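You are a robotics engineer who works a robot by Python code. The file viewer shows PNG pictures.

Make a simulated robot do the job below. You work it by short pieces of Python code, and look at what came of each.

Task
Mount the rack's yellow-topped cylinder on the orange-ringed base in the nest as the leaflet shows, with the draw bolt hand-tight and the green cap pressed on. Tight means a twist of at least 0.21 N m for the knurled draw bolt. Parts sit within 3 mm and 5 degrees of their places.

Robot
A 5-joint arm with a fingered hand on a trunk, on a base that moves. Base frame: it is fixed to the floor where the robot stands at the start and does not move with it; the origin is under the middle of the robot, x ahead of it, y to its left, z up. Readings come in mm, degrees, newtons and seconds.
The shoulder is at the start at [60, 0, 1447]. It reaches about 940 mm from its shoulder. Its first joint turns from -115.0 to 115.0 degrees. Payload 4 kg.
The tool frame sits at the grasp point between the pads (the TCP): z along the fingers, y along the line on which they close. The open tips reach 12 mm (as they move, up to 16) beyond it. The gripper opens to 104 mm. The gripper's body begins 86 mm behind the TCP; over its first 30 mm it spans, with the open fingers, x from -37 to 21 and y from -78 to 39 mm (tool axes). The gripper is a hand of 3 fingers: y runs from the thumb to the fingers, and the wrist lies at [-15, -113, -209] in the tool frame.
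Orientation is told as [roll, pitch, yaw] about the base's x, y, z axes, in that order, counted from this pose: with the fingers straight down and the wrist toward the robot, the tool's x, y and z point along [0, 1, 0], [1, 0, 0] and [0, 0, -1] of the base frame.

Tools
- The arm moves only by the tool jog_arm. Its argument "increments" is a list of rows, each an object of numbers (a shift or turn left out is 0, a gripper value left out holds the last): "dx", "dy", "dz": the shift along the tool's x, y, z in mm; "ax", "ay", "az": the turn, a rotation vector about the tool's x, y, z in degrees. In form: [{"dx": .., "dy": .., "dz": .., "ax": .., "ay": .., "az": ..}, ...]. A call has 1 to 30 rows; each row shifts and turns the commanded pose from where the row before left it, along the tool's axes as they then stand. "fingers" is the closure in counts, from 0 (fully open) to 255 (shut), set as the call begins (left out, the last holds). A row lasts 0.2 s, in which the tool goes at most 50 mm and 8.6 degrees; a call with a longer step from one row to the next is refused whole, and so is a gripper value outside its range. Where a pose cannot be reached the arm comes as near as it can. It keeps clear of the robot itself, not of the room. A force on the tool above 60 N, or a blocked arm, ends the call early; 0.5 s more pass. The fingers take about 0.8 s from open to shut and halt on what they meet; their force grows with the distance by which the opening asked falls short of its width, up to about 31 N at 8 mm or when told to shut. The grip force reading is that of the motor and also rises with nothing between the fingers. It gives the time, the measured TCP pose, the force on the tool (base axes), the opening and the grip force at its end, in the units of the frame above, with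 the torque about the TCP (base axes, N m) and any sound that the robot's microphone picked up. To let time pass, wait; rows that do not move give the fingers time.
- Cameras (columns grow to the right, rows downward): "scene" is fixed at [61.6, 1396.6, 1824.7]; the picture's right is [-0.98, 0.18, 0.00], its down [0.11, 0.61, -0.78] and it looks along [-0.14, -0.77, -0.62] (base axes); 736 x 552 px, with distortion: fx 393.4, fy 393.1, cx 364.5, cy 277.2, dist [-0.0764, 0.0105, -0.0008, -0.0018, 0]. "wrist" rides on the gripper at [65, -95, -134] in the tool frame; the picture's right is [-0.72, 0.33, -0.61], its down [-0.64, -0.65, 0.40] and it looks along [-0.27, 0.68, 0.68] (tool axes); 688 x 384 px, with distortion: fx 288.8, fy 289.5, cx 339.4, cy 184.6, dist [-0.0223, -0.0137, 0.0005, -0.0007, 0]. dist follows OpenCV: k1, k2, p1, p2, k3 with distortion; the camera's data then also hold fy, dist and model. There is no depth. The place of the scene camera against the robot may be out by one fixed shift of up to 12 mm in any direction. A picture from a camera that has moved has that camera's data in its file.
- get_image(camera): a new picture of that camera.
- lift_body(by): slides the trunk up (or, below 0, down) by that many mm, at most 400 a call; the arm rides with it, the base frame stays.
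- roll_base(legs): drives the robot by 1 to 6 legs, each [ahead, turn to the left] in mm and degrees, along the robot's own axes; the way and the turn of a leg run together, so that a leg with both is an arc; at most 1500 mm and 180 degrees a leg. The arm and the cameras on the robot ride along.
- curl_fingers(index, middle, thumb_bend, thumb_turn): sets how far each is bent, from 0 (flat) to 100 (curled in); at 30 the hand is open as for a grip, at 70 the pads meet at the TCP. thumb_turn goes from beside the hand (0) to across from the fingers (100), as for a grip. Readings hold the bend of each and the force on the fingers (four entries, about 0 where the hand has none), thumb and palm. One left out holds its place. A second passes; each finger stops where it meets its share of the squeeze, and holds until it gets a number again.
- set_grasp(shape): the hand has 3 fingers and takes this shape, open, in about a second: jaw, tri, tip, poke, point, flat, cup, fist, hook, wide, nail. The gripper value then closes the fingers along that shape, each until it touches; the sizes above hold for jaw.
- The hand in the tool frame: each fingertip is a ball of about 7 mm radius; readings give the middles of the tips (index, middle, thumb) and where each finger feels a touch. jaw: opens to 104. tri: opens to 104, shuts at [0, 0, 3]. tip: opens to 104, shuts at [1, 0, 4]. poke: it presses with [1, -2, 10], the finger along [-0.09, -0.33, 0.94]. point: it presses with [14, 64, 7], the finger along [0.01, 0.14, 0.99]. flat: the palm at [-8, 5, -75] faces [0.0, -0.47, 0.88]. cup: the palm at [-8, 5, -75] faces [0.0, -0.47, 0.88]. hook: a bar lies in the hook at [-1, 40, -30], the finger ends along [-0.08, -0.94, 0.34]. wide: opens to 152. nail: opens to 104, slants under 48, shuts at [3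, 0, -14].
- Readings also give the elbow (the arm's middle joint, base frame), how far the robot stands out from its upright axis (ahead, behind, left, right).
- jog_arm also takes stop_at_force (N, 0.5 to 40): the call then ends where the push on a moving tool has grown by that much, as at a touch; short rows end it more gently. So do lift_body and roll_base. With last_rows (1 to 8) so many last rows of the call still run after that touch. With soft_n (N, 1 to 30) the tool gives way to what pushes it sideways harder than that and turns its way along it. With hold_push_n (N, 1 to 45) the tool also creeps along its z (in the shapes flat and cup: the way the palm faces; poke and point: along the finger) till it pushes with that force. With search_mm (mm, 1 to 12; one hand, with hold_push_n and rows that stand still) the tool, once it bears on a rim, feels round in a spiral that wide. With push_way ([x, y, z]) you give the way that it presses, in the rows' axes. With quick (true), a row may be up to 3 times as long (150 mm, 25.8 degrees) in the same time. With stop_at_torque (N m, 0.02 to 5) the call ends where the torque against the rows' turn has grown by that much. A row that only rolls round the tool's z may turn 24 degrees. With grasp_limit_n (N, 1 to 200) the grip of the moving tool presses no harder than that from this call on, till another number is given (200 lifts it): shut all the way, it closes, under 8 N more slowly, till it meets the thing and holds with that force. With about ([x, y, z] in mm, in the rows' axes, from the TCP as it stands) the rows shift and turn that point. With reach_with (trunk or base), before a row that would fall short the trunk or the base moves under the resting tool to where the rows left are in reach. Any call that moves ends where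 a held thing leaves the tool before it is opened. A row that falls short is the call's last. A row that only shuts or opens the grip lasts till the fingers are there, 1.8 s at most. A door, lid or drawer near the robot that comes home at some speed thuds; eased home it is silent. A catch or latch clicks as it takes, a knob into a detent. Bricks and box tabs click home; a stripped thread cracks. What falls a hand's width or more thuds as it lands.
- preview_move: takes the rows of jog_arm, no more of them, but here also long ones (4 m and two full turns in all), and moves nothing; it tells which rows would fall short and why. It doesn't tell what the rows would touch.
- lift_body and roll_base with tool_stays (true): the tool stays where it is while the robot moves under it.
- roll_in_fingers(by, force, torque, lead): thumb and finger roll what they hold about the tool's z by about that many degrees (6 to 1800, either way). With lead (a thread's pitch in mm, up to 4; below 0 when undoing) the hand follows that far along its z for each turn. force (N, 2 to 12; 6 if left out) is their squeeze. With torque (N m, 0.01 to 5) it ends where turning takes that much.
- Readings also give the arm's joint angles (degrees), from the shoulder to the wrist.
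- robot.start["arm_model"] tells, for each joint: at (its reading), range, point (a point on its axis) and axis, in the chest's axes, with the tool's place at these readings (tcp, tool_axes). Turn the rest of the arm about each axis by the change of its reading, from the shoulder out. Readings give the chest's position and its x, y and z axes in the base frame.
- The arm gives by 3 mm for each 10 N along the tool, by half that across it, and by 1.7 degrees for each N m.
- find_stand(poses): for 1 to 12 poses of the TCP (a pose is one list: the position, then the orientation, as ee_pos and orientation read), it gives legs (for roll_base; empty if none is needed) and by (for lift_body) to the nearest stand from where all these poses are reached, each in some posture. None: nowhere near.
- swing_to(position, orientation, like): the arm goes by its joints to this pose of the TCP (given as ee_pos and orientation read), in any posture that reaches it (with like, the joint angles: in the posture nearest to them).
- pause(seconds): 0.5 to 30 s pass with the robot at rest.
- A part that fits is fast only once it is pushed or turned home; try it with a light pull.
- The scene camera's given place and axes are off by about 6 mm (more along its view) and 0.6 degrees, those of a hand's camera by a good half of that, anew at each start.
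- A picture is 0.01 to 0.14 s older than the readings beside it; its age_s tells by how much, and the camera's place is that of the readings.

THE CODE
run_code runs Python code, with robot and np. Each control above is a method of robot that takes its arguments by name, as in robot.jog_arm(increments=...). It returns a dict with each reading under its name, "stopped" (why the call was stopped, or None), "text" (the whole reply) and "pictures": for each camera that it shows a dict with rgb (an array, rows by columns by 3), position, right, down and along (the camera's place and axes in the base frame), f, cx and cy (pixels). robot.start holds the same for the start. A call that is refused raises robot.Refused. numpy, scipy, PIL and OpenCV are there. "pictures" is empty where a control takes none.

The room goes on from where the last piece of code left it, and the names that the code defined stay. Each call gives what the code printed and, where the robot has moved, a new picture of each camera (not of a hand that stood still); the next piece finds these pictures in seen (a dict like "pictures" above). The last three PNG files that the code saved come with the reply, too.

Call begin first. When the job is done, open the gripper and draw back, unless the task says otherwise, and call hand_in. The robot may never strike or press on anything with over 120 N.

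Request:
begin()

```text
The code runs in /workdir/runs/start0.
time_s: 0.0
ee_pos: [137.0, 274.2, 955.3]
orientation: [3.3, -28.5, 68.1]
contact_force: [0.2, 0.0, -0.8]
moment: [0.02, 0.01, 0.01]
finger_gap: 103.6
grasp_force: 0.1
shape: jaw
bend: [30.0, 30.0, 30.0, 97.0]
finger forces: [0.0, 0.0, 0.1, 0.0, 0.0, 0.0]
fingertips: [[6.2, 57.3, 3.5], [-10.8, 59.2, 4.3], [0.0, -58.7, 2.1]]
joint angles: [-70.9, 100.9, 0.0, 128.0, 0.0, -114.4, 3.1]
elbow: [168.7, 309.5, 1348.4]
trunk travel left (down, up): [-960.0, 30.0]
robot x, y, heading: [-0.2, 2.7, -0.2]
stands out: [286.0, 286.0, 390.0, 326.0]
chest position: [-1.0, 1.3, 1447.2]
chest axes: [[1.0, 0.0, 0.0], [0.0, 1.0, -0.0002], [0.0, 0.0002, 1.0]]
at 0 s; pictures: scene, wrist
```

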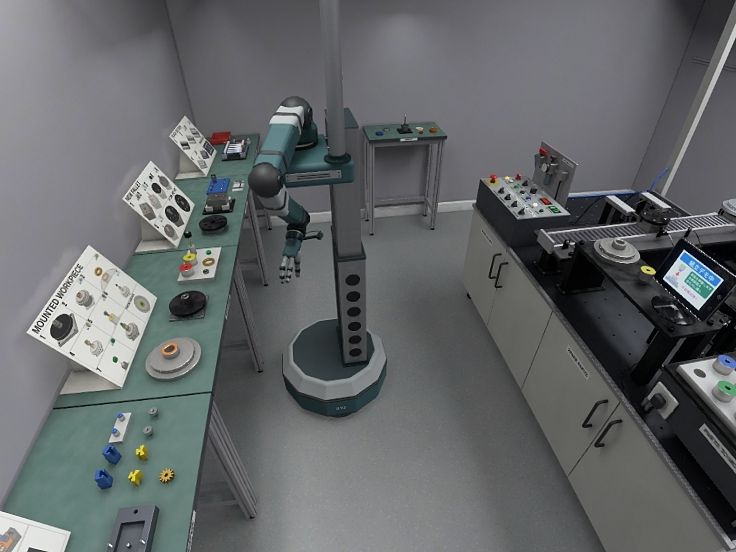

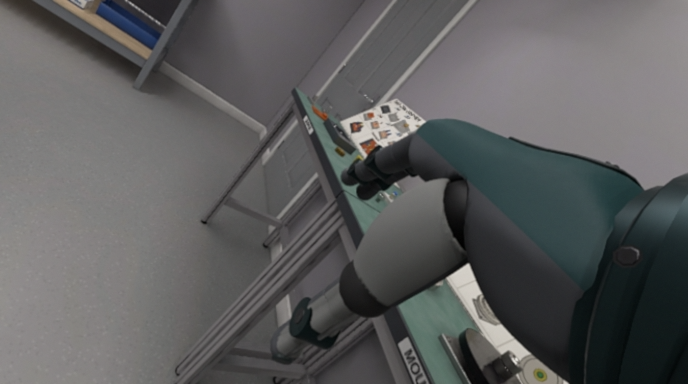

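```python
from PIL import Image
import cv2
s=robot.start
print({k:v for k,v in s.items() if k not in('pictures','text')})
for k,p in s['pictures'].items():
    print(k,{a:b for a,b in p.items() if a!='rgb'})
im=s['pictures']['scene']['rgb']
def crop(im,x0,y0,x1,y1,sc,name):
    c=Image.fromarray(im[y0:y1,x0:x1]).resize((int((x1-x0)*sc),int((y1-y0)*sc)),Image.BICUBIC)
    c.save(name)
crop(im,20,225,240,405,5,'a.png')
crop(im,145,230,235,330,9,'b.png')
```

```text
{'stopped': None, 'time_s': 0.0, 'ee_pos': [137.0, 274.2, 955.3], 'orientation': [3.3, -28.5, 68.1], 'contact_force': [0.2, 0.0, -0.8], 'moment': [0.02, 0.01, 0.01], 'finger_gap': 103.6, 'grasp_force': 0.1, 'shape': 'jaw', 'bend': [30.0, 30.0, 30.0, 97.0], 'finger forces': [0.0, 0.0, 0.1, 0.0, 0.0, 0.0], 'fingertips': [[6.2, 57.3, 3.5], [-10.8, 59.2, 4.3], [0.0, -58.7, 2.1]], 'joint angles': [-70.9, 100.9, 0.0, 128.0, 0.0, -114.4, 3.1], 'elbow': [168.7, 309.5, 1348.4], 'trunk travel left (down, up)': [-960.0, 30.0], 'robot x, y, heading': [-0.2, 2.7, -0.2], 'stands out': [286.0, 286.0, 390.0, 326.0], 'chest position': [-1.0, 1.3, 1447.2], 'chest axes': [[1.0, 0.0, 0.0], [0.0, 1.0, -0.0002], [0.0, 0.0002, 1.0]], 'arm_model': {'at': [-70.88, 100.91, 0.0, 127.97, 0.0, -114.43, 3.09], 'range': [[-112.0, 112.0], [-18.0, 155.0], [0.0, 0.0], [2.0, 147.0], [0.0, 0.0], [-115.0, 115.0], [-172.0, 172.0]], 'point': [[60.0, -0.3, -99.9], [60.0, -0.3, 0.1], [92.8, 94.2, -19.2], [166.8, 307.9, -100.8], [146.9, 250.4, -203.6], [87.4, 78.8, -362.2], [108.3, 139.0, -391.2]], 'axis': [[0.0, 0.0002, -1.0], [-0.9448, 0.3275, 0.0001], [0.0, 0.0, 0.0], [-0.9448, 0.3275, 0.0001], [0.0, 0.0, 0.0], [-0.9448, 0.3275, 0.0001], [0.2982, 0.8602, -0.4136]], 'slides': [False, False, False, False, False, False, False], 'tcp': [136.9, 273.4, -490.9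], 'tool_axes': [[-0.9362, 0.3481, 0.0491], [0.3282, 0.8152, 0.4771], [0.1261, 0.4628, -0.8775]]}}
scene {'position': array([  61.6, 1396.6, 1824.7]), 'right': array([-0.9838,  0.1795,  0.    ]), 'down': array([ 0.1113,  0.6102, -0.7844]), 'along': array([-0.1408, -0.7716, -0.6203]), 'f': 393.4, 'cx': 364.5, 'cy': 277.2, 'fy': 393.1, 'dist': array([-0.0764,  0.0105, -0.0008, -0.0018,  0.    ]), 'model': 'radial', 'age_s': 0.049}
wrist {'position': array([  29. ,  156.2, 1030.5]), 'right': array([ 0.7026, -0.2692,  0.6587]), 'down': array([ 0.4363, -0.5682, -0.6977]), 'along': array([ 0.5621,  0.7776, -0.2818]), 'f': 288.8, 'cx': 339.4, 'cy': 184.6, 'fy': 289.5, 'dist': array([-0.0223, -0.0137,  0.0005, -0.0007,  0.    ]), 'model': 'radial', 'age_s': 0.034}
at 0 s; pictures: a.png, b.png
```

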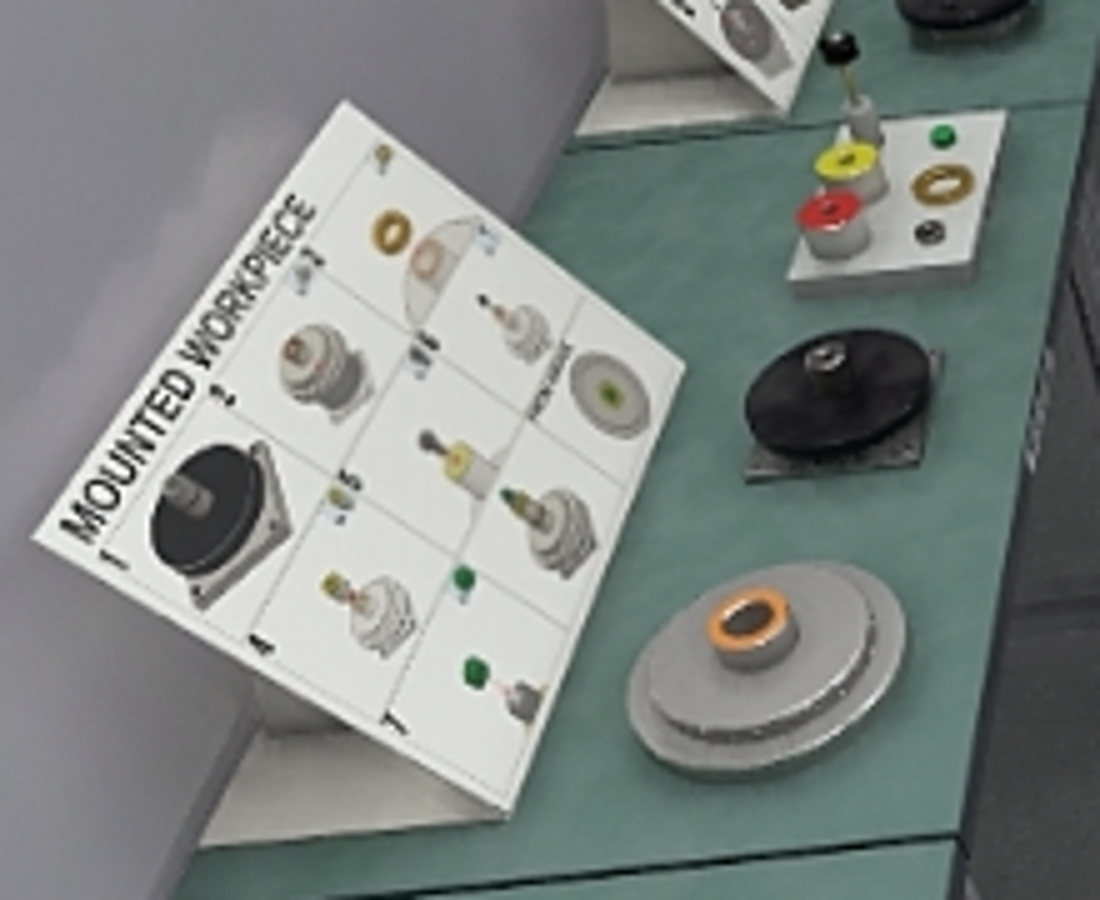

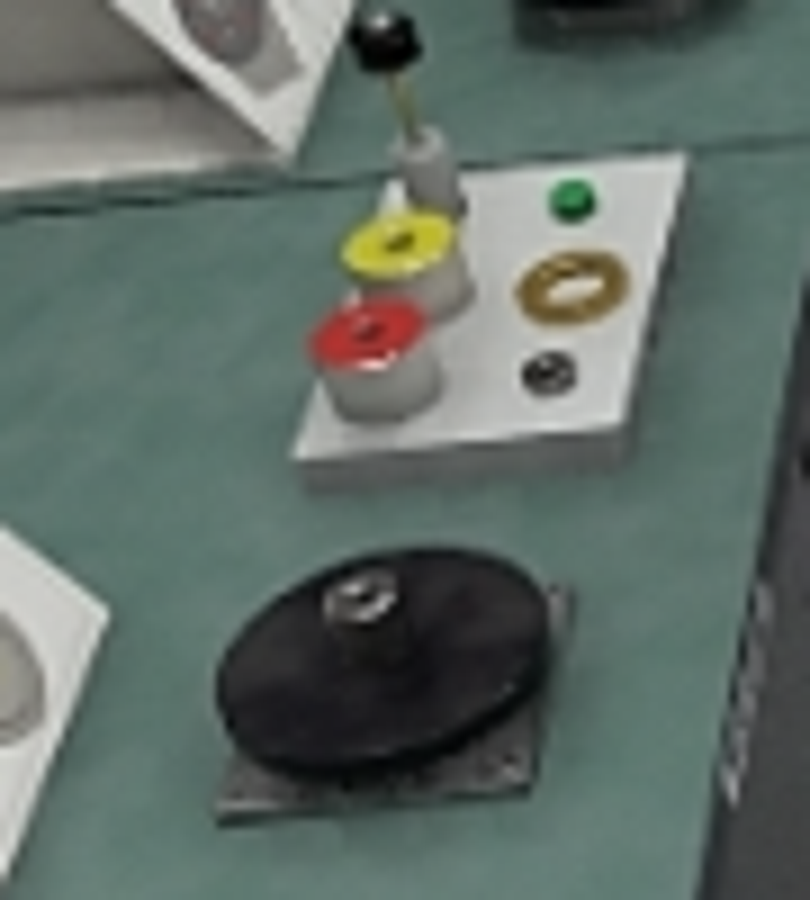

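```python
from scipy.spatial.transform import Rotation as Rot
R0=np.array([[0,1,0],[1,0,0],[0,0,-1.]]).T
def ori2R(o): return Rot.from_euler('xyz',o,degrees=True).as_matrix()@R0
def R2ori(R): return Rot.from_matrix(R@R0.T).as_euler('xyz',degrees=True)
print(ori2R(s['orientation']).T)
def K(p): return np.array([[p['f'],0,p['cx']],[0,p['fy'],p['cy']],[0,0,1.]])
def camR(p): return np.array([p['right'],p['down'],p['along']]).T
def ray(p,u,v):
    n=cv2.undistortPoints(np.array([[[u,v]]],float),K(p),np.array(p['dist'],float))[0,0]
    d=camR(p)@np.array([n[0],n[1],1.]); return np.array(p['position'],float),d/np.linalg.norm(d)
def onz(p,u,v,z):
    o,d=ray(p,u,v); return o+d*(z-o[2])/d[2]
def proj(p,X):
    X=np.atleast_2d(np.array(X,float)); Xc=(X-p['position'])@camR(p)
    return cv2.projectPoints(Xc,np.zeros(3),np.zeros(3),K(p),np.array(p['dist'],float))[0][:,0]
def tri(obs):
    A=np.zeros((3,3));b=np.zeros(3);rs=[]
    for p,u,v in obs:
        o,d=ray(p,u,v);M=np.eye(3)-np.outer(d,d);A+=M;b+=M@o;rs.append((o,M))
    X=np.linalg.solve(A,b);return X,[round(float(np.linalg.norm(M@(X-o))),2) for o,M in rs]
S0=s['pictures']['scene'];W0=s['pictures']['wrist']
print('foot',onz(S0,262,371,0),onz(S0,254,517,0),onz(S0,267,284,0))
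for z in (700,750,800,850,900):
    print(z,[np.round(onz(S0,u,v,z)[:2]).tolist() for u,v in [(212,392),(238,247),(55,407),(173,359),(188,305),(199,265)]])
crop(W0['rgb'],380,230,620,384,4,'a.png')
crop(im,180,80,420,430,3,'b.png')
```

```text
[[-0.93654265  0.34688426  0.05058825]
 [ 0.32778805  0.81539838  0.47715876]
 [ 0.12426928  0.46346176 -0.87735987]]
foot [ 387.26844427 -118.1079771     0.        ] [412.86836862 680.767491     0.        ] [ 366.09663458 -922.15709197    0.        ]
700 [[430.0, 526.0], [401.0, -365.0], [959.0, 507.0], [592.0, 352.0], [584.0, 51.0], [579.0, -240.0]]
750 [[414.0, 564.0], [386.0, -287.0], [919.0, 547.0], [568.0, 398.0], [561.0, 111.0], [556.0, -167.0]]
800 [[398.0, 603.0], [371.0, -209.0], [879.0, 586.0], [545.0, 445.0], [538.0, 171.0], [533.0, -95.0]]
850 [[381.0, 642.0], [356.0, -130.0], [839.0, 626.0], [521.0, 491.0], [515.0, 231.0], [510.0, -22.0]]
900 [[365.0, 681.0], [341.0, -52.0], [799.0, 665.0], [497.0, 538.0], [491.0, 291.0], [487.0, 51.0]]
at 0 s; pictures: a.png, b.png
```

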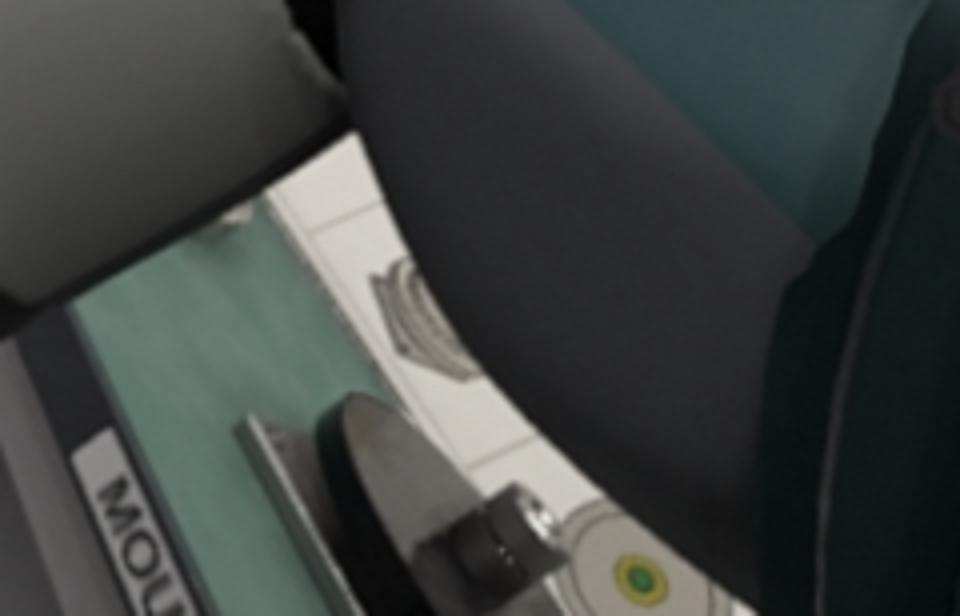

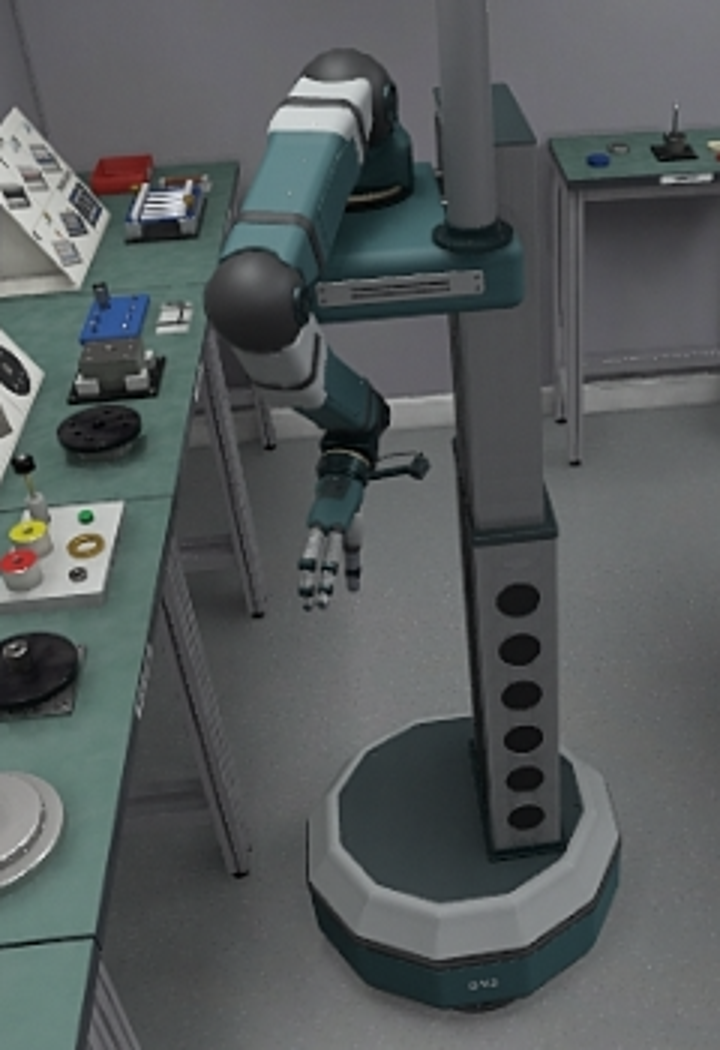

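```python
print(tri([(S0,184.6,296.2),(W0,512.3,358.5)]))
am=s['arm_model']
AT=np.array(am['at']);PT=np.array(am['point']);AX=np.array(am['axis'])
JI=[0,1,3,5,6]
def fk_chest(q):
    T=np.eye(4)
    for i in JI:
        a=AX[i]/np.linalg.norm(AX[i]);Rr=Rot.from_rotvec(a*np.radians(q[i]-AT[i])).as_matrix()
        M=np.eye(4);M[:3,:3]=Rr;M[:3,3]=PT[i]-Rr@PT[i];T=T@M
    E=np.eye(4);E[:3,:3]=Rot.from_matrix(np.array(am['tool_axes']).T).as_matrix();E[:3,3]=am['tcp']
    return T@E
for q in ([0,0,0,0,0,0,0],[0,60,0,90,0,-7,0],[0,60,0,90,0,-97,0],[0,60,0,90,0,-97,90]):
    T=fk_chest(q);print(q,np.round(T[:3,3]),np.round(R2ori(T[:3,:3]),1),np.round(T[:3,2],2))
print(robot.preview_move(increments=[{'dz':-100}])['text'])
for pose in ([400,250,1150,0,0,36],[400,250,1150,0,-30,36],[520,230,950,0,0,26.5],[520,230,950,0,0,0]):
    print(robot.find_stand(poses=[pose])['text'])
```

```text
(array([505.45453918, 255.64731226, 914.14177269]), [0.77, 0.77])
[0, 0, 0, 0, 0, 0, 0] [ 95.  15. 929.] [ 180.  -37. -180.] [ 0.6 -0.   0.8]
[0, 60, 0, 90, 0, -7, 0] [ 696.   15. -360.] [ 0. -0.  0.] [ 0.  0. -1.]
[0, 60, 0, 90, 0, -97, 0] [792.  15. -37.] [ 116.9  -90.  -116.9] [ 1. -0.  0.]
[0, 60, 0, 90, 0, -97, 90] [761.  35.   3.] [121.1 -21.2 -59. ] [0.64 0.6  0.48]
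would fall short: row 1 (row 1: the arm would meet the robot's body; short by 93.0 mm and 0.0 degrees; no clear posture reaches the last pose from here; with reach_with the robot looks for a place from which the rows are in reach)
fingertips at the last pose, as now bent (base frame): [[138.0, 278.0, 1069.0], [154.0, 273.0, 1068.0], [105.0, 180.0, 1014.0]]
legs: [[0.0, -15.0]]
by: 0.0
legs: [[0.0, -15.0]]
by: 0.0
legs: [[0.0, -15.0]]
by: 0.0
legs: [[0.0, -90.0], [-225.0, 0.0], [0.0, 90.0]]
by: 0.0
at 0 s; pictures: scene, wrist
```

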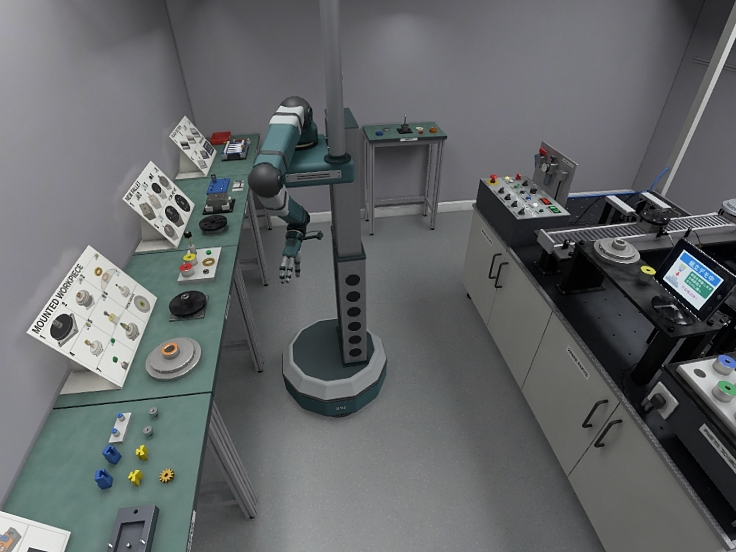

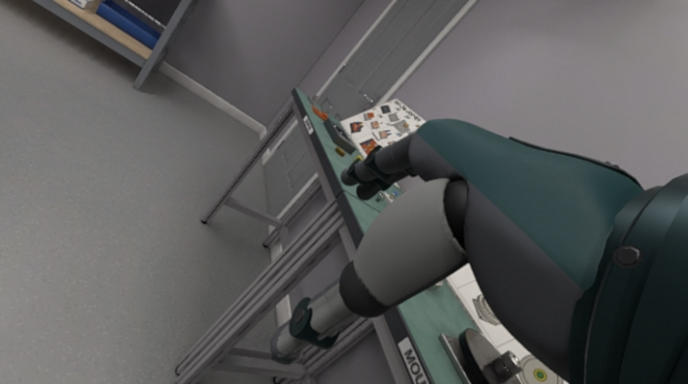

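```python
from scipy.optimize import least_squares, brentq
RA=np.array([0,0.6018,0.7986]); WR=np.array([-15,-113,-209.])
last=dict(s)
def upd(r):
    global last
    last={**last,**{k:v for k,v in r.items()}}
    return r
def shoulder():
    ax=np.array(last['chest axes']);return np.array(last['chest position'])+60*ax[0]
def Rof(pan,tilt=0,roll=0):
    return Rot.from_euler('z',pan,degrees=True).as_matrix()@Rot.from_euler('y',tilt,degrees=True).as_matrix()@R0@Rot.from_rotvec(RA*np.radians(roll)).as_matrix()
def solveR(p,tilt=0,roll=0,sh=None):
    sh=shoulder() if sh is None else sh
    p=np.array(p,float);d=p-sh;pan0=np.degrees(np.arctan2(d[1],d[0]))
    def f(pan):
        W=p+Rof(pan,tilt,roll)@WR-sh;return -np.sin(np.radians(pan))*W[0]+np.cos(np.radians(pan))*W[1]
    pan=brentq(f,pan0-50,pan0+50);return Rof(pan,tilt,roll),pan
def cur():
    return np.array(last['ee_pos'],float),ori2R(last['orientation'])
def params(R):
    a=R@RA;pan=np.degrees(np.arctan2(a[1],a[0]))
    r=least_squares(lambda x:Rot.from_matrix(Rof(*x).T@R).as_rotvec(),[pan,0,last['joint angles'][6]]);return r.x
def rows_from(poses,p0,Rc):
    rows=[]
    for p,R in poses:
        d=Rc.T@(p-p0);a=np.degrees(Rot.from_matrix(Rc.T@R).as_rotvec())
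        rows.append(dict(dx=float(d[0]),dy=float(d[1]),dz=float(d[2]),ax=float(a[0]),ay=float(a[1]),az=float(a[2])));p0,Rc=p,R
    return rows
def plan(p,tilt=0,roll=0,step=30,astep=6):
    p0,Rc=cur();x0=params(Rc);p=np.array(p,float);R1,pan1=solveR(p,tilt,roll)
    n=max(1,int(np.ceil(max(np.linalg.norm(p-p0)/step,(abs(tilt-x0[1])+abs(roll-x0[2]))/astep,np.degrees(Rot.from_matrix(Rc.T@R1).magnitude())/astep))))
    while True:
        poses=[]
        for i in range(1,n+1):
            t=i/n;pp=p0+(p-p0)*t;poses.append((pp,solveR(pp,x0[1]+(tilt-x0[1])*t,x0[2]+(roll-x0[2])*t)[0]))
        rows=rows_from(poses,p0,Rc)
        if max(np.linalg.norm([r['ax'],r['ay'],r['az']]) for r in rows)<8.3: return rows
        n+=1
def brief(r):
    print({k:r.get(k) for k in ('stopped','ee_pos','orientation','contact_force','moment','finger_gap','grasp_force','joint angles')})
def camat(p,R):
    c=dict(W0);c['position']=p+R@CP;M=R@CR;c['right'],c['down'],c['along']=M.T;return c
p0,Rc=cur();CP=Rc.T@(W0['position']-p0);CR=Rc.T@camR(W0);print(CP,CR.T)
print(params(Rc))
LF=[onz(S0,157,298,835),onz(S0,121,388,835)];print(LF)
for u,v in [(27,333),(89,245)]:
    for z in (1000,1050,1100):print(onz(S0,u,v,z))
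rows=plan([300,300,1080],-20,0);print(len(rows));print(robot.preview_move(increments=rows)['text'])
```

```text
[  64.01850103  -95.73577878 -134.08703214] [[-0.71807363  0.32510311 -0.61536925]
 [-0.64100862 -0.6532091   0.4030137 ]
 [-0.2709492   0.6838401   0.67747964]]
[ 70.99418755 -28.57324942   3.18518651]
[array([649.84994975, 149.81539441, 835.        ]), array([668.39378825, 571.3702435 , 835.        ])]
[ 917.47733904  456.27133871 1000.        ]
[ 865.58711598  513.28168558 1050.        ]
[ 813.69689293  570.29203246 1100.        ]
[ 899.20167621  -22.19346845 1000.        ]
[ 848.419472     63.82529403 1050.        ]
[ 797.63726779  149.84405652 1100.        ]
7
would fall short: row 1, 2, 3, 4, 5, 6, 7 (row 1: the arm would meet the robot's body; short by 22.0 mm and 3.0 degrees; the last pose is in reach with the trunk moved by -800.0 mm; with reach_with the robot looks for a place from which the rows are in reach)
fingertips at the last pose, as now bent (base frame): [[332.0, 345.0, 1098.0], [345.0, 335.0, 1097.0], [264.0, 258.0, 1059.0]]
at 0 s; pictures: scene, wrist
```

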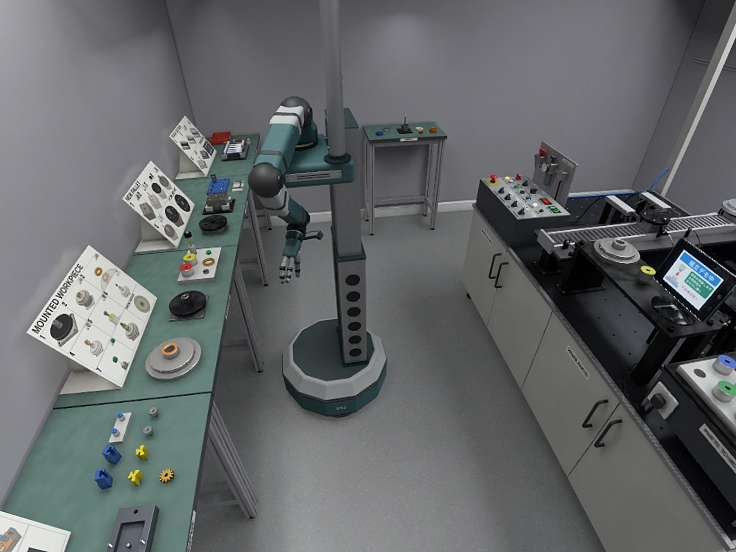

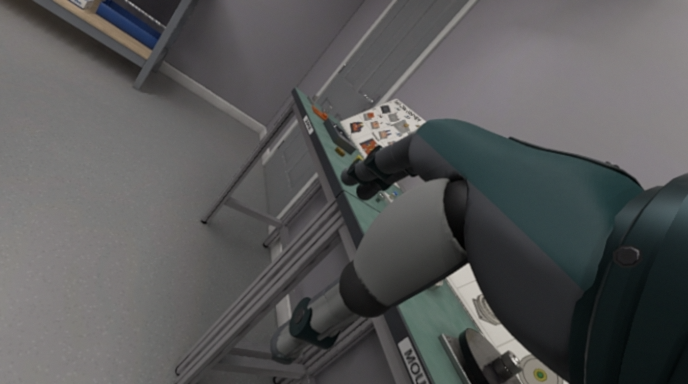

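```python
L1=np.linalg.norm(PT[3]-PT[1]);L2=np.linalg.norm(PT[5]-PT[3]);print(L1,L2)
def ik(p,tilt=0,roll=0,sh=None,head=None):
    sh=shoulder() if sh is None else sh
    head=last['robot x, y, heading'][2] if head is None else head
    R,pan=solveR(p,tilt,roll,sh);W=np.array(p)+R@WR-sh
    r=W[0]*np.cos(np.radians(pan))+W[1]*np.sin(np.radians(pan));z=W[2]
    c=(r*r+z*z-L1**2-L2**2)/(2*L1*L2)
    if abs(c)>1: return None
    e=np.arccos(c);a=np.arctan2(r,z)-np.arctan2(L2*np.sin(e),L1+L2*np.cos(e))
    return np.array([-(pan-head),np.degrees(a),np.degrees(e),0,roll])
q=ik(s['ee_pos'],-28.57,3.18);print(q,s['joint angles'])
OA=AT[1]-q[1];OE=AT[3]-q[2];print(OA,OE)
def IK(p,tilt=0,roll=0,sh=None,head=None):
    q=ik(p,tilt,roll,sh,head)
    if q is None: return None
    q[1]+=OA;q[2]+=OE;q[3]=143+tilt-q[1]-q[2];return q
for p,t in [([200,330,1000],-15),([250,350,1050],-10),([350,350,1080],-10),([400,350,1080],-20),([450,350,1080],-30),([520,350,1080],-40),([505,256,950],0),([505,256,1100],0),([520,490,880],0),([450,-30,860],0)]:
    print(p,t,np.round(IK(p,t),1))
rows=plan([250,380,1050],-10,0);print(len(rows));print(robot.preview_move(increments=rows)['text'])
```

```text
341.42977315986957 356.5405026080487
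[-70.82574444 107.30453751 115.48743366   0.           3.18      ] [-70.9, 100.9, 0.0, 128.0, 0.0, -114.4, 3.1]
-6.394537508519335 12.482566337444823
[200, 330, 1000] -15 [-64.6  74.9 134.9 -81.8   0. ]
[250, 350, 1050] -10 [-59.3  59.4 136.7 -63.    0. ]
[350, 350, 1080] -10 [-48.5  52.7 131.2 -50.9   0. ]
[400, 350, 1080] -20 [-44.1  58.1 127.7 -62.8   0. ]
[450, 350, 1080] -30 [-40.3  64.1 122.1 -73.2   0. ]
[520, 350, 1080] -40 [-35.8  70.7 111.5 -79.2   0. ]
[505, 256, 950] 0 [-28.3  73.1 102.6 -32.6   0. ]
[505, 256, 1100] 0 [-28.3  48.4 117.8 -23.2   0. ]
[520, 490, 880] 0 [-45.6  97.8  48.6  -3.4   0. ]
[450, -30, 860] 0 [  6.6  88.1 107.9 -53.    0. ]
7
would fall short: row 1, 2, 3, 4, 5, 6, 7 (row 1: the arm would meet the robot's body; short by 19.0 mm and 2.0 degrees; another posture of the arm reaches the last pose; with reach_with the robot looks for a place from which the rows are in reach)
fingertips at the last pose, as now bent (base frame): [[272.0, 433.0, 1058.0], [288.0, 425.0, 1057.0], [222.0, 329.0, 1039.0]]
at 0 s; pictures: scene, wrist
```

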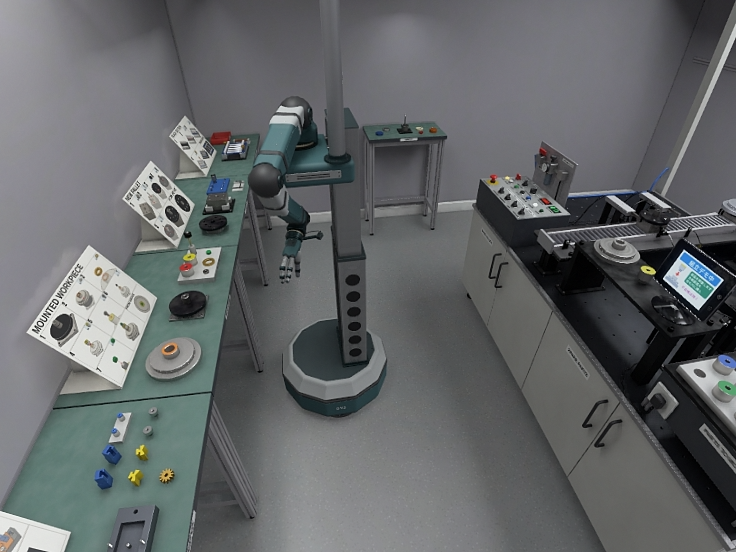

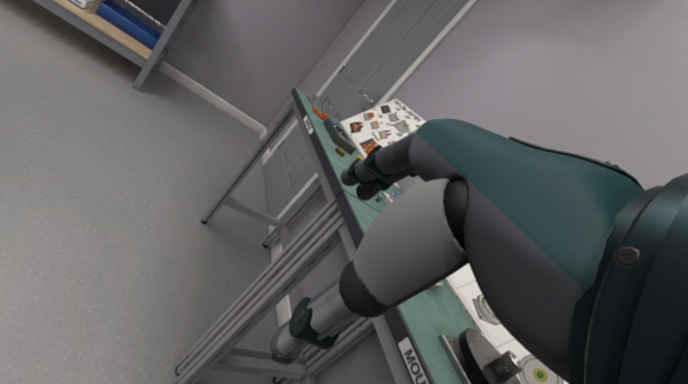

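```python
for p,t in [([165,360,975],-28),([180,400,1050],-28),([137,274,1000],-28),([137,274,955],-15),([165,360,955],-15),([200,450,1050],-15)]:
    rows=plan(p,t,3);print(p,t,len(rows),np.round(IK(p,t,3)),robot.preview_move(increments=rows)['text'].split('\n')[0])
```

```text
[165, 360, 975] -28 4 [-71.  88. 126. -99.   3.] every row is in reach
[180, 400, 1050] -28 6 [-71.  72. 133. -90.   3.] would fall short: row 1, 2, 3, 4, 5, 6 (row 1: the arm would meet the robot's body; short by 13.0 mm and 0.0 degrees; no clear posture reaches the last pose from here; it does with the tool turned by [-14.0, 5.0, 1.0] degrees about the base axes; with reach_with the robot looks for a place from which the rows are in reach)
[137, 274, 1000] -28 2 [ -71.   94.  137. -116.    3.] would fall short: row 1, 2 (row 1: the arm would meet the robot's body; short by 16.0 mm and 0.0 degrees; no clear posture reaches the last pose from here; with reach_with the robot looks for a place from which the rows are in reach)
[137, 274, 955] -15 3 [-71.  90. 134. -96.   3.] would fall short: row 2, 3 (row 2: the arm would meet the robot's body; short by 0.0 mm and 5.0 degrees; no clear posture reaches the last pose from here; with reach_with the robot looks for a place from which the rows are in reach)
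[165, 360, 955] -15 4 [-71.  82. 126. -80.   3.] would fall short: row 2, 3, 4 (row 2: the arm would meet the robot's body; short by 20.0 mm and 3.0 degrees; another posture of the arm reaches the last pose; with reach_with the robot looks for a place from which the rows are in reach)
[200, 450, 1050] -15 7 [-71.  61. 127. -60.   3.] would fall short: row 1, 2, 3, 4, 5, 6, 7 (row 1: the arm would meet the robot's body; short by 18.0 mm and 1.0 degrees; another posture of the arm reaches the last pose; with reach_with the robot looks for a place from which the rows are in reach)
at 0 s; pictures: scene, wrist
```

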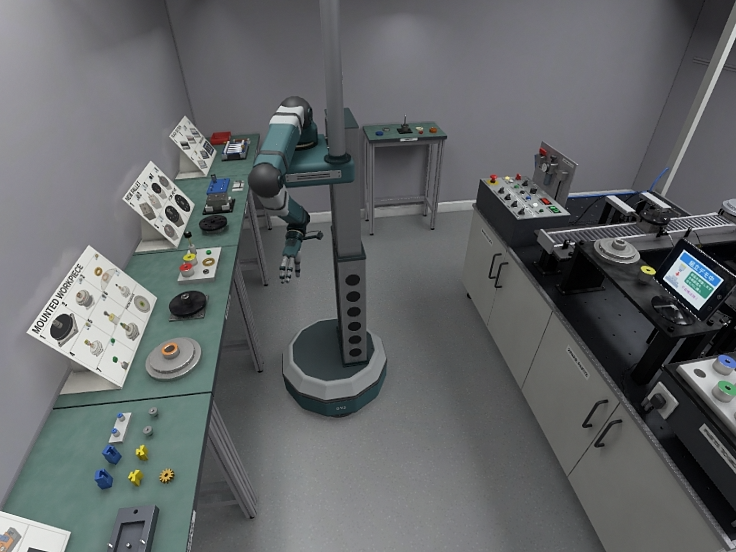

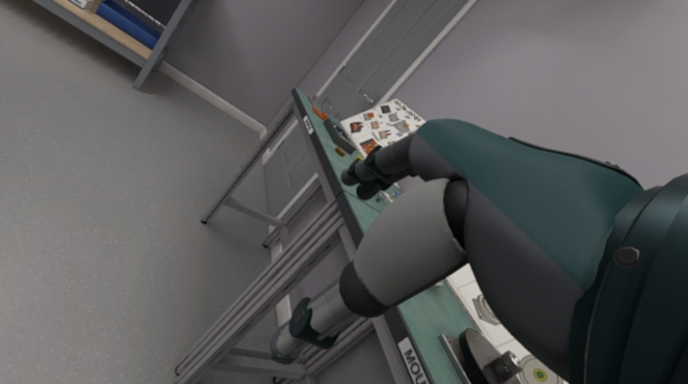

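```python
def go(p,tilt=0,roll=0,step=30,astep=6,check=True,quiet=False,**kw):
    rows=plan(p,tilt,roll,step,astep)
    r=None
    for i in range(0,len(rows),30):
        ch=rows[i:i+30]
        if check:
            t=robot.preview_move(increments=ch)['text']
            if not t.startswith('every row'): print('NOT MOVED',t);raise RuntimeError('reach')
        r=upd(robot.jog_arm(increments=ch,**kw))
        if r['stopped']: break
    if not quiet: brief(r)
    return r
PICS=[]
def snap(cam='wrist'):
    r=robot.get_image(camera=cam);p=r['pictures'][cam];PICS.append(p);return p
r=go([200,450,980],-28,0)
r=go([230,530,1080],-25,0)
print(r['text'])
r=go([430,400,1100],-25,0)
```

```text
{'stopped': None, 'ee_pos': [201.3, 450.9, 979.1], 'orientation': [0.2, -28.0, 70.6], 'contact_force': [-0.2, 0.3, -0.7], 'moment': [0.0, 0.03, -0.01], 'finger_gap': 103.6, 'grasp_force': 0.1, 'joint angles': [-70.7, 81.2, 0.0, 115.7, 0.0, -81.9, 0.2]}
{'stopped': None, 'ee_pos': [227.1, 525.7, 1080.4], 'orientation': [-0.2, -25.1, 70.9], 'contact_force': [0.1, -0.5, -1.0], 'moment': [0.04, -0.02, 0.02], 'finger_gap': 103.7, 'grasp_force': 0.1, 'joint angles': [-70.7, 61.6, 0.0, 117.3, 0.0, -61.1, -0.2]}
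time_s: 3.4
ee_pos: [227.1, 525.7, 1080.4]
orientation: [-0.2, -25.1, 70.9]
contact_force: [0.1, -0.5, -1.0]
moment: [0.04, -0.02, 0.02]
finger_gap: 103.7
grasp_force: 0.1
shape: jaw
bend: [30.0, 30.0, 30.0, 97.0]
finger forces: [0.1, 0.0, 0.1, 0.1, 0.1, 0.1]
fingertips: [[6.2, 57.3, 3.5], [-10.8, 59.2, 4.3], [0.0, -58.7, 2.1]]
joint angles: [-70.7, 61.6, 0.0, 117.3, 0.0, -61.1, -0.2]
elbow: [163.4, 298.2, 1576.1]
joints allow a turn about the tool's z of: [0.0, 0.0]
trunk travel left (down, up): [-960.0, 30.0]
robot x, y, heading: [-0.2, 2.7, -0.2]
stands out: [286.0, 286.0, 591.0, 326.0]
chest position: [-1.1, 1.2, 1447.2]
chest axes: [[1.0, 0.0, 0.0], [0.0, 1.0, -0.0001], [0.0, 0.0001, 1.0]]
{'stopped': None, 'ee_pos': [430.3, 401.3, 1099.1], 'orientation': [0.5, -24.7, 45.3], 'contact_force': [0.9, 0.3, -1.1], 'moment': [-0.06, -0.03, 0.02], 'finger_gap': 103.7, 'grasp_force': 0.0, 'joint angles': [-45.7, 57.9, 0.0, 120.5, 0.0, -60.2, 0.5]}
at 5 s; pictures: scene, wrist
```

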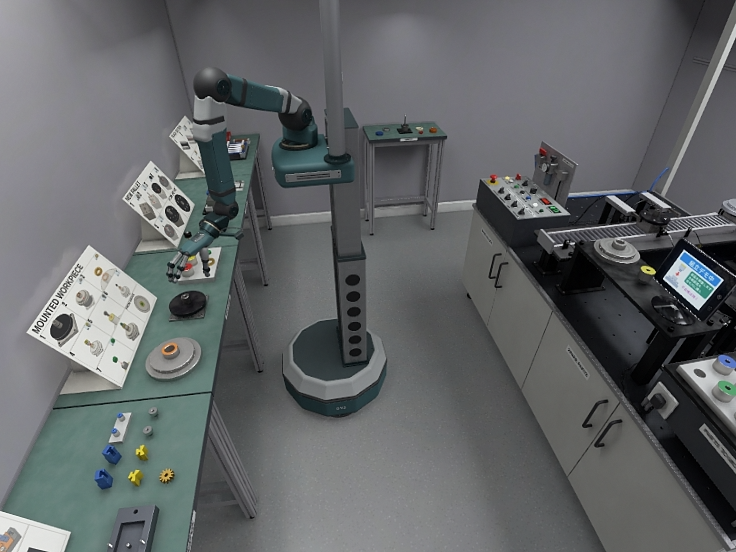

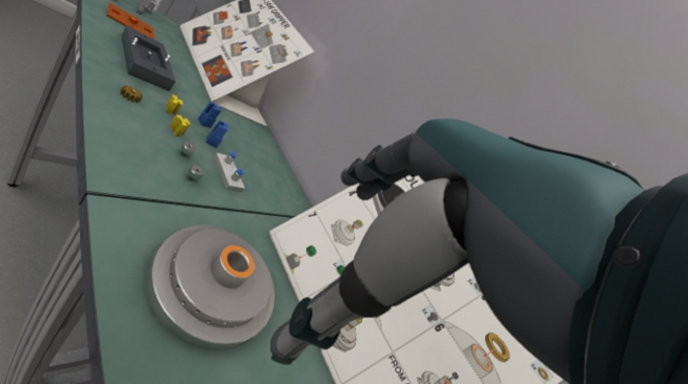

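```python
PICS.append(seen['wrist'])
mask=np.zeros((384,688),np.uint8)
cv2.fillPoly(mask,[np.array([(688,165),(640,170),(520,130),(425,112),(335,170),(345,255),(265,335),(275,372),(385,325),(470,275),(520,384),(688,384)])],1)
def visible(c,X,m=8):
    X=np.atleast_2d(X);z=(X-c['position'])@c['along'];uv=proj(c,X)
    Xc=(X-c['position'])@camR(c)
    ok=(z>30)&(uv[:,0]>m)&(uv[:,0]<688-m)&(uv[:,1]>m)&(uv[:,1]<384-m)&(np.hypot(Xc[:,0],Xc[:,1])<1.6*z)
    for i in np.where(ok)[0]: ok[i]=mask[int(uv[i,1]),int(uv[i,0])]==0
    return ok,uv
LB0,LB1,LT0,LT1=np.array([668,571,835.]),np.array([650,150,835.]),np.array([814,570,1100.]),np.array([797,150,1100.])
def LP(a,b): return (LB0*(1-a)+LB1*a)*(1-b)+(LT0*(1-a)+LT1*a)*b
LN=np.cross(LB1-LB0,LT0-LB0);LN/=np.linalg.norm(LN);LN*=np.sign(-LN[0]);print(LN)
HP=np.array([[0,65,10],[0,-65,10],[0,0,10],[24,74,0],[-28,74,0],[65,-95,-134],[0,40,-90],[-15,-113,-209]],float)
def search(pts,n=6000,zmin=1000,seed=0,clear=70):
    rg=np.random.default_rng(seed);best=[]
    for _ in range(n):
        p=np.array([rg.uniform(350,700),rg.uniform(-100,550),rg.uniform(980,1250)]);t=rg.uniform(-50,30);ro=rg.uniform(-90,90)
        q=IK(p,t,ro)
        if q is None or q[2]>124 or abs(q[3])>105 or q[2]<15: continue
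        R,_=solveR(p,t,ro);H=p+HP@R.T
        if H[:,2].min()<zmin or ((H-LB0)@LN).min()<clear: continue
        c=camat(p,R);ok,uv=visible(c,pts)
        if ok.all():
            best.append((cv2.contourArea(cv2.convexHull(uv.astype(np.float32))),np.round(p),round(t),round(ro)))
    best.sort(key=lambda x:-x[0]);return best[:5]
pts=np.array([LP(a,b) for a in np.linspace(0,1,5) for b in np.linspace(0,.9,4)])
for b in search(pts): print(b)
```

```text
[-0.87519367  0.03741921  0.48232338]
(53007.57888149959, array([ 479.,  225., 1059.]), -43, -68)
(40747.17162455438, array([ 549.,  186., 1216.]), 7, 51)
at 5 s; pictures: none, as the robot has not moved
```

```python
print(IK([479,225,1075],-43,-68))
r=go([500,260,1120],-35,0)
r=go([479,225,1075],-43,-68)
w=snap()
def rectify(p,O,U,V,W,H,sc,name=None):
    xs,ys=np.meshgrid(np.arange(int(W*sc))/sc,np.arange(int(H*sc))/sc)
    X=O+xs[...,None]*U+ys[...,None]*V
    uv=proj(p,X.reshape(-1,3)).reshape(xs.shape+(2,)).astype(np.float32)
    out=cv2.remap(p['rgb'],uv[...,0],uv[...,1],cv2.INTER_CUBIC)
    if name: Image.fromarray(out).save(name)
    return out
LU=(LB1-LB0)/np.linalg.norm(LB1-LB0);LV=(LB0-LT0)/np.linalg.norm(LB0-LT0)
_=rectify(w,LT0-20*LU-20*LV,LU,LV,460,340,2.8,'a.png')
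```

```text
[ -31.56598645   76.83946165  123.98351693 -100.82297859  -68.        ]
{'stopped': None, 'ee_pos': [499.4, 260.2, 1123.9], 'orientation': [-0.5, -35.4, 29.4], 'contact_force': [-0.3, -0.3, -0.2], 'moment': [-0.01, -0.01, 0.0], 'finger_gap': 103.7, 'grasp_force': 0.2, 'joint angles': [-28.9, 59.8, 0.0, 128.8, 0.0, -81.0, -0.4]}
{'stopped': None, 'ee_pos': [478.2, 223.7, 1075.7], 'orientation': [-68.5, -11.0, 80.3], 'contact_force': [-0.1, -0.8, 0.2], 'moment': [0.01, -0.01, 0.0], 'finger_gap': 103.7, 'grasp_force': 0.1, 'joint angles': [-31.4, 76.9, 0.0, 124.0, 0.0, -101.0, -68.0]}
at 11 s; pictures: scene, wrist, a.png
```

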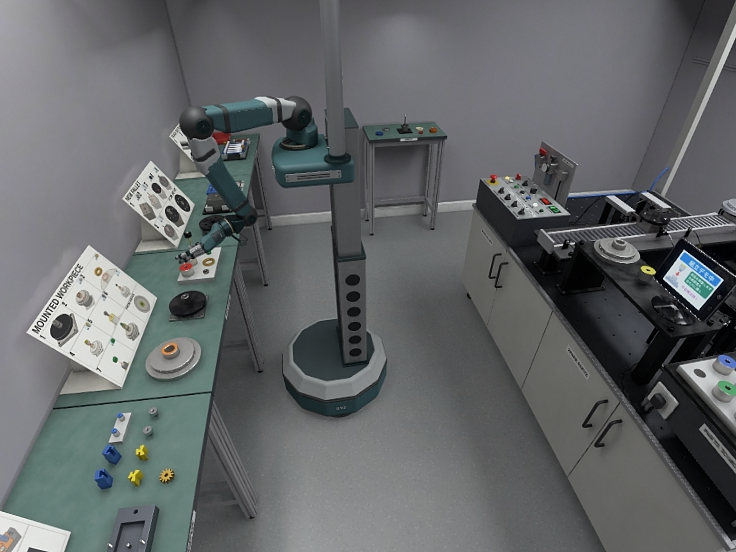

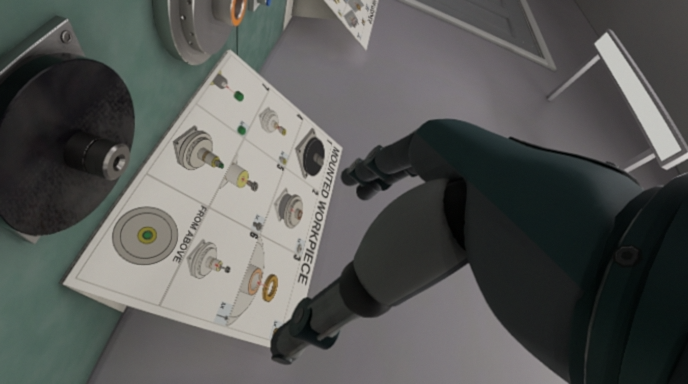

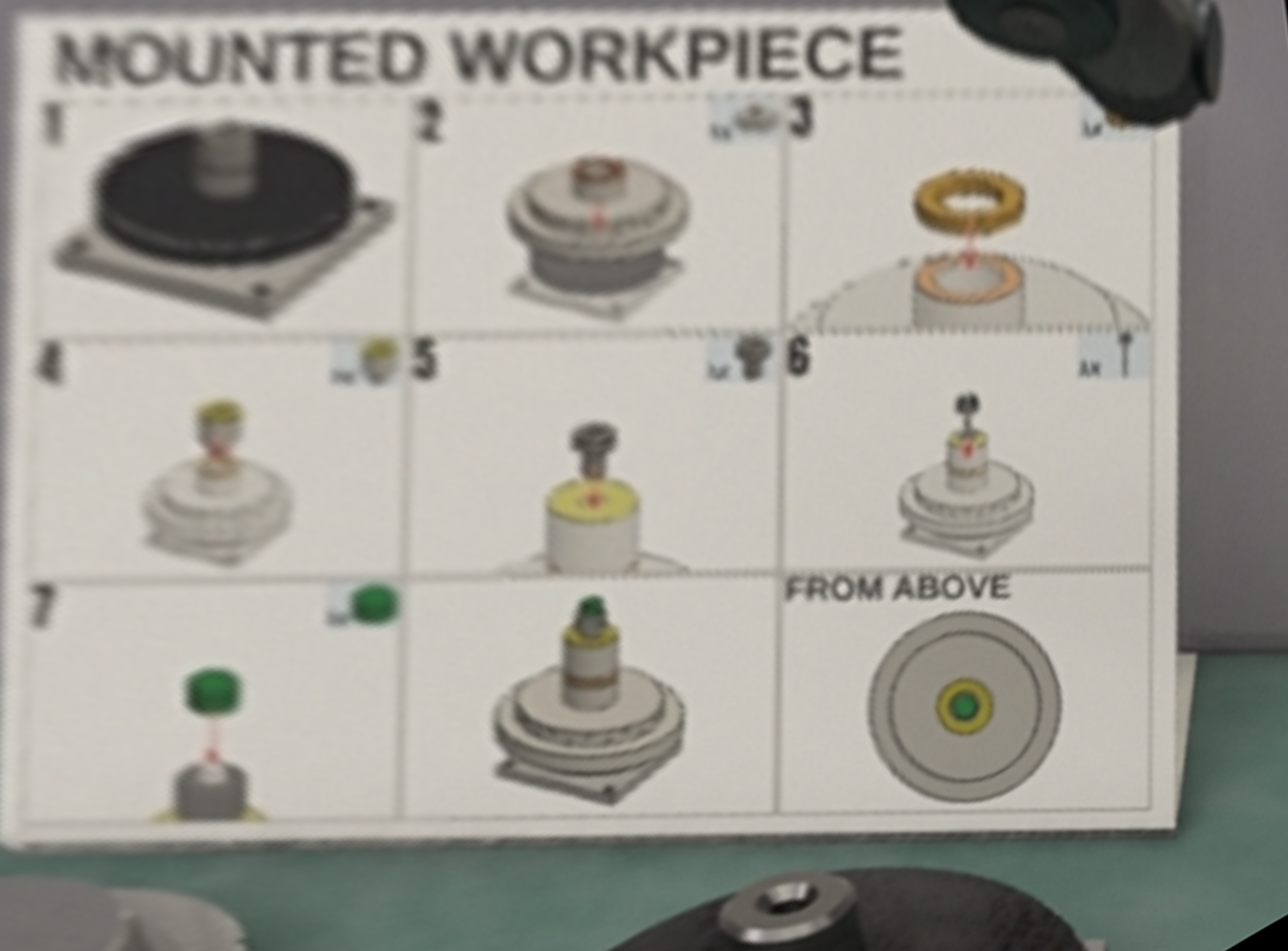

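```python
def search2(pts,zmin=1000,clear=60,seed=0,n=3000,x0=None,rollr=(-100,100),tiltr=(-55,35),box=((350,720),(-150,600),(940,1250))):
    rg=np.random.default_rng(seed)
    def score(x):
        p,t,ro=x[:3],x[3],x[4]
        if not(rollr[0]<=ro<=rollr[1] and tiltr[0]<=t<=tiltr[1]): return -1
        q=IK(p,t,ro)
        if q is None or q[2]>124 or abs(q[3])>105 or q[2]<15: return -1
        R,_=solveR(p,t,ro);H=p+HP@R.T
        if H[:,2].min()<zmin or ((H-LB0)@LN).min()<clear: return -1
        ok,uv=visible(camat(p,R),pts)
        if not ok.all(): return -1
        return cv2.contourArea(cv2.convexHull(uv.astype(np.float32)))
    c=[]
    for _ in range(n):
        x=np.array([rg.uniform(*box[0]),rg.uniform(*box[1]),rg.uniform(*box[2]),rg.uniform(*tiltr),rg.uniform(*rollr)]);sc=score(x)
        if sc>0:c.append((sc,x))
    c.sort(key=lambda a:-a[0]);out=[]
    for sc,x in c[:3]:
        for i in range(500):
            y=x+rg.normal(size=5)*np.array([15,15,15,4,6])*rg.uniform(.2,1);s2=score(y)
            if s2>sc:sc,x=s2,y
        out.append((round(sc),np.round(x)))
    return sorted(out,key=lambda a:-a[0])
for ar,br in [((0.05,.62),(.05,.58)),((.35,1),(.33,.85))]:
    pts=np.array([LP(a,b) for a in np.linspace(*ar,3) for b in np.linspace(*br,3)]);print(search2(pts))
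```

```text
[(61015, array([ 677.,  320., 1042.,  -40.,  -31.])), (58953, array([ 668.,  348., 1049.,  -38.,  -37.])), (46565, array([ 613.,  443., 1054.,   -9.,  -97.]))]
[(69441, array([ 689.,  243., 1079.,  -36.,  -58.])), (66321, array([ 710.,  249., 1121.,  -24.,  -52.])), (57648, array([ 709.,  261., 1116.,  -15.,  -74.]))]
at 11 s; pictures: none, as the robot has not moved
```

```python
r=go([665,243,1085],-36,-58);w=snap();_=rectify(w,LT0-10*LU-10*LV,LU,LV,440,320,3,'a.png')
r=go([650,320,1050],-40,-31);w=snap();_=rectify(w,LT0-10*LU-10*LV,LU,LV,440,320,3,'b.png')
```

```text
{'stopped': None, 'ee_pos': [665.7, 240.6, 1083.8], 'orientation': [-56.1, -13.3, 67.6], 'contact_force': [-1.0, 0.3, -0.4], 'moment': [0.0, 0.0, 0.0], 'finger_gap': 103.7, 'grasp_force': 0.1, 'joint angles': [-23.7, 70.5, 0.0, 98.6, 0.0, -61.9, -57.6]}
{'stopped': None, 'ee_pos': [651.8, 321.5, 1051.2], 'orientation': [-36.6, -32.2, 58.0], 'contact_force': [0.0, -0.3, -0.2], 'moment': [0.01, 0.02, 0.02], 'finger_gap': 103.7, 'grasp_force': 0.0, 'joint angles': [-28.8, 78.3, 0.0, 89.4, 0.0, -64.8, -31.2]}
at 14 s; pictures: scene, wrist, a.png, b.png
```

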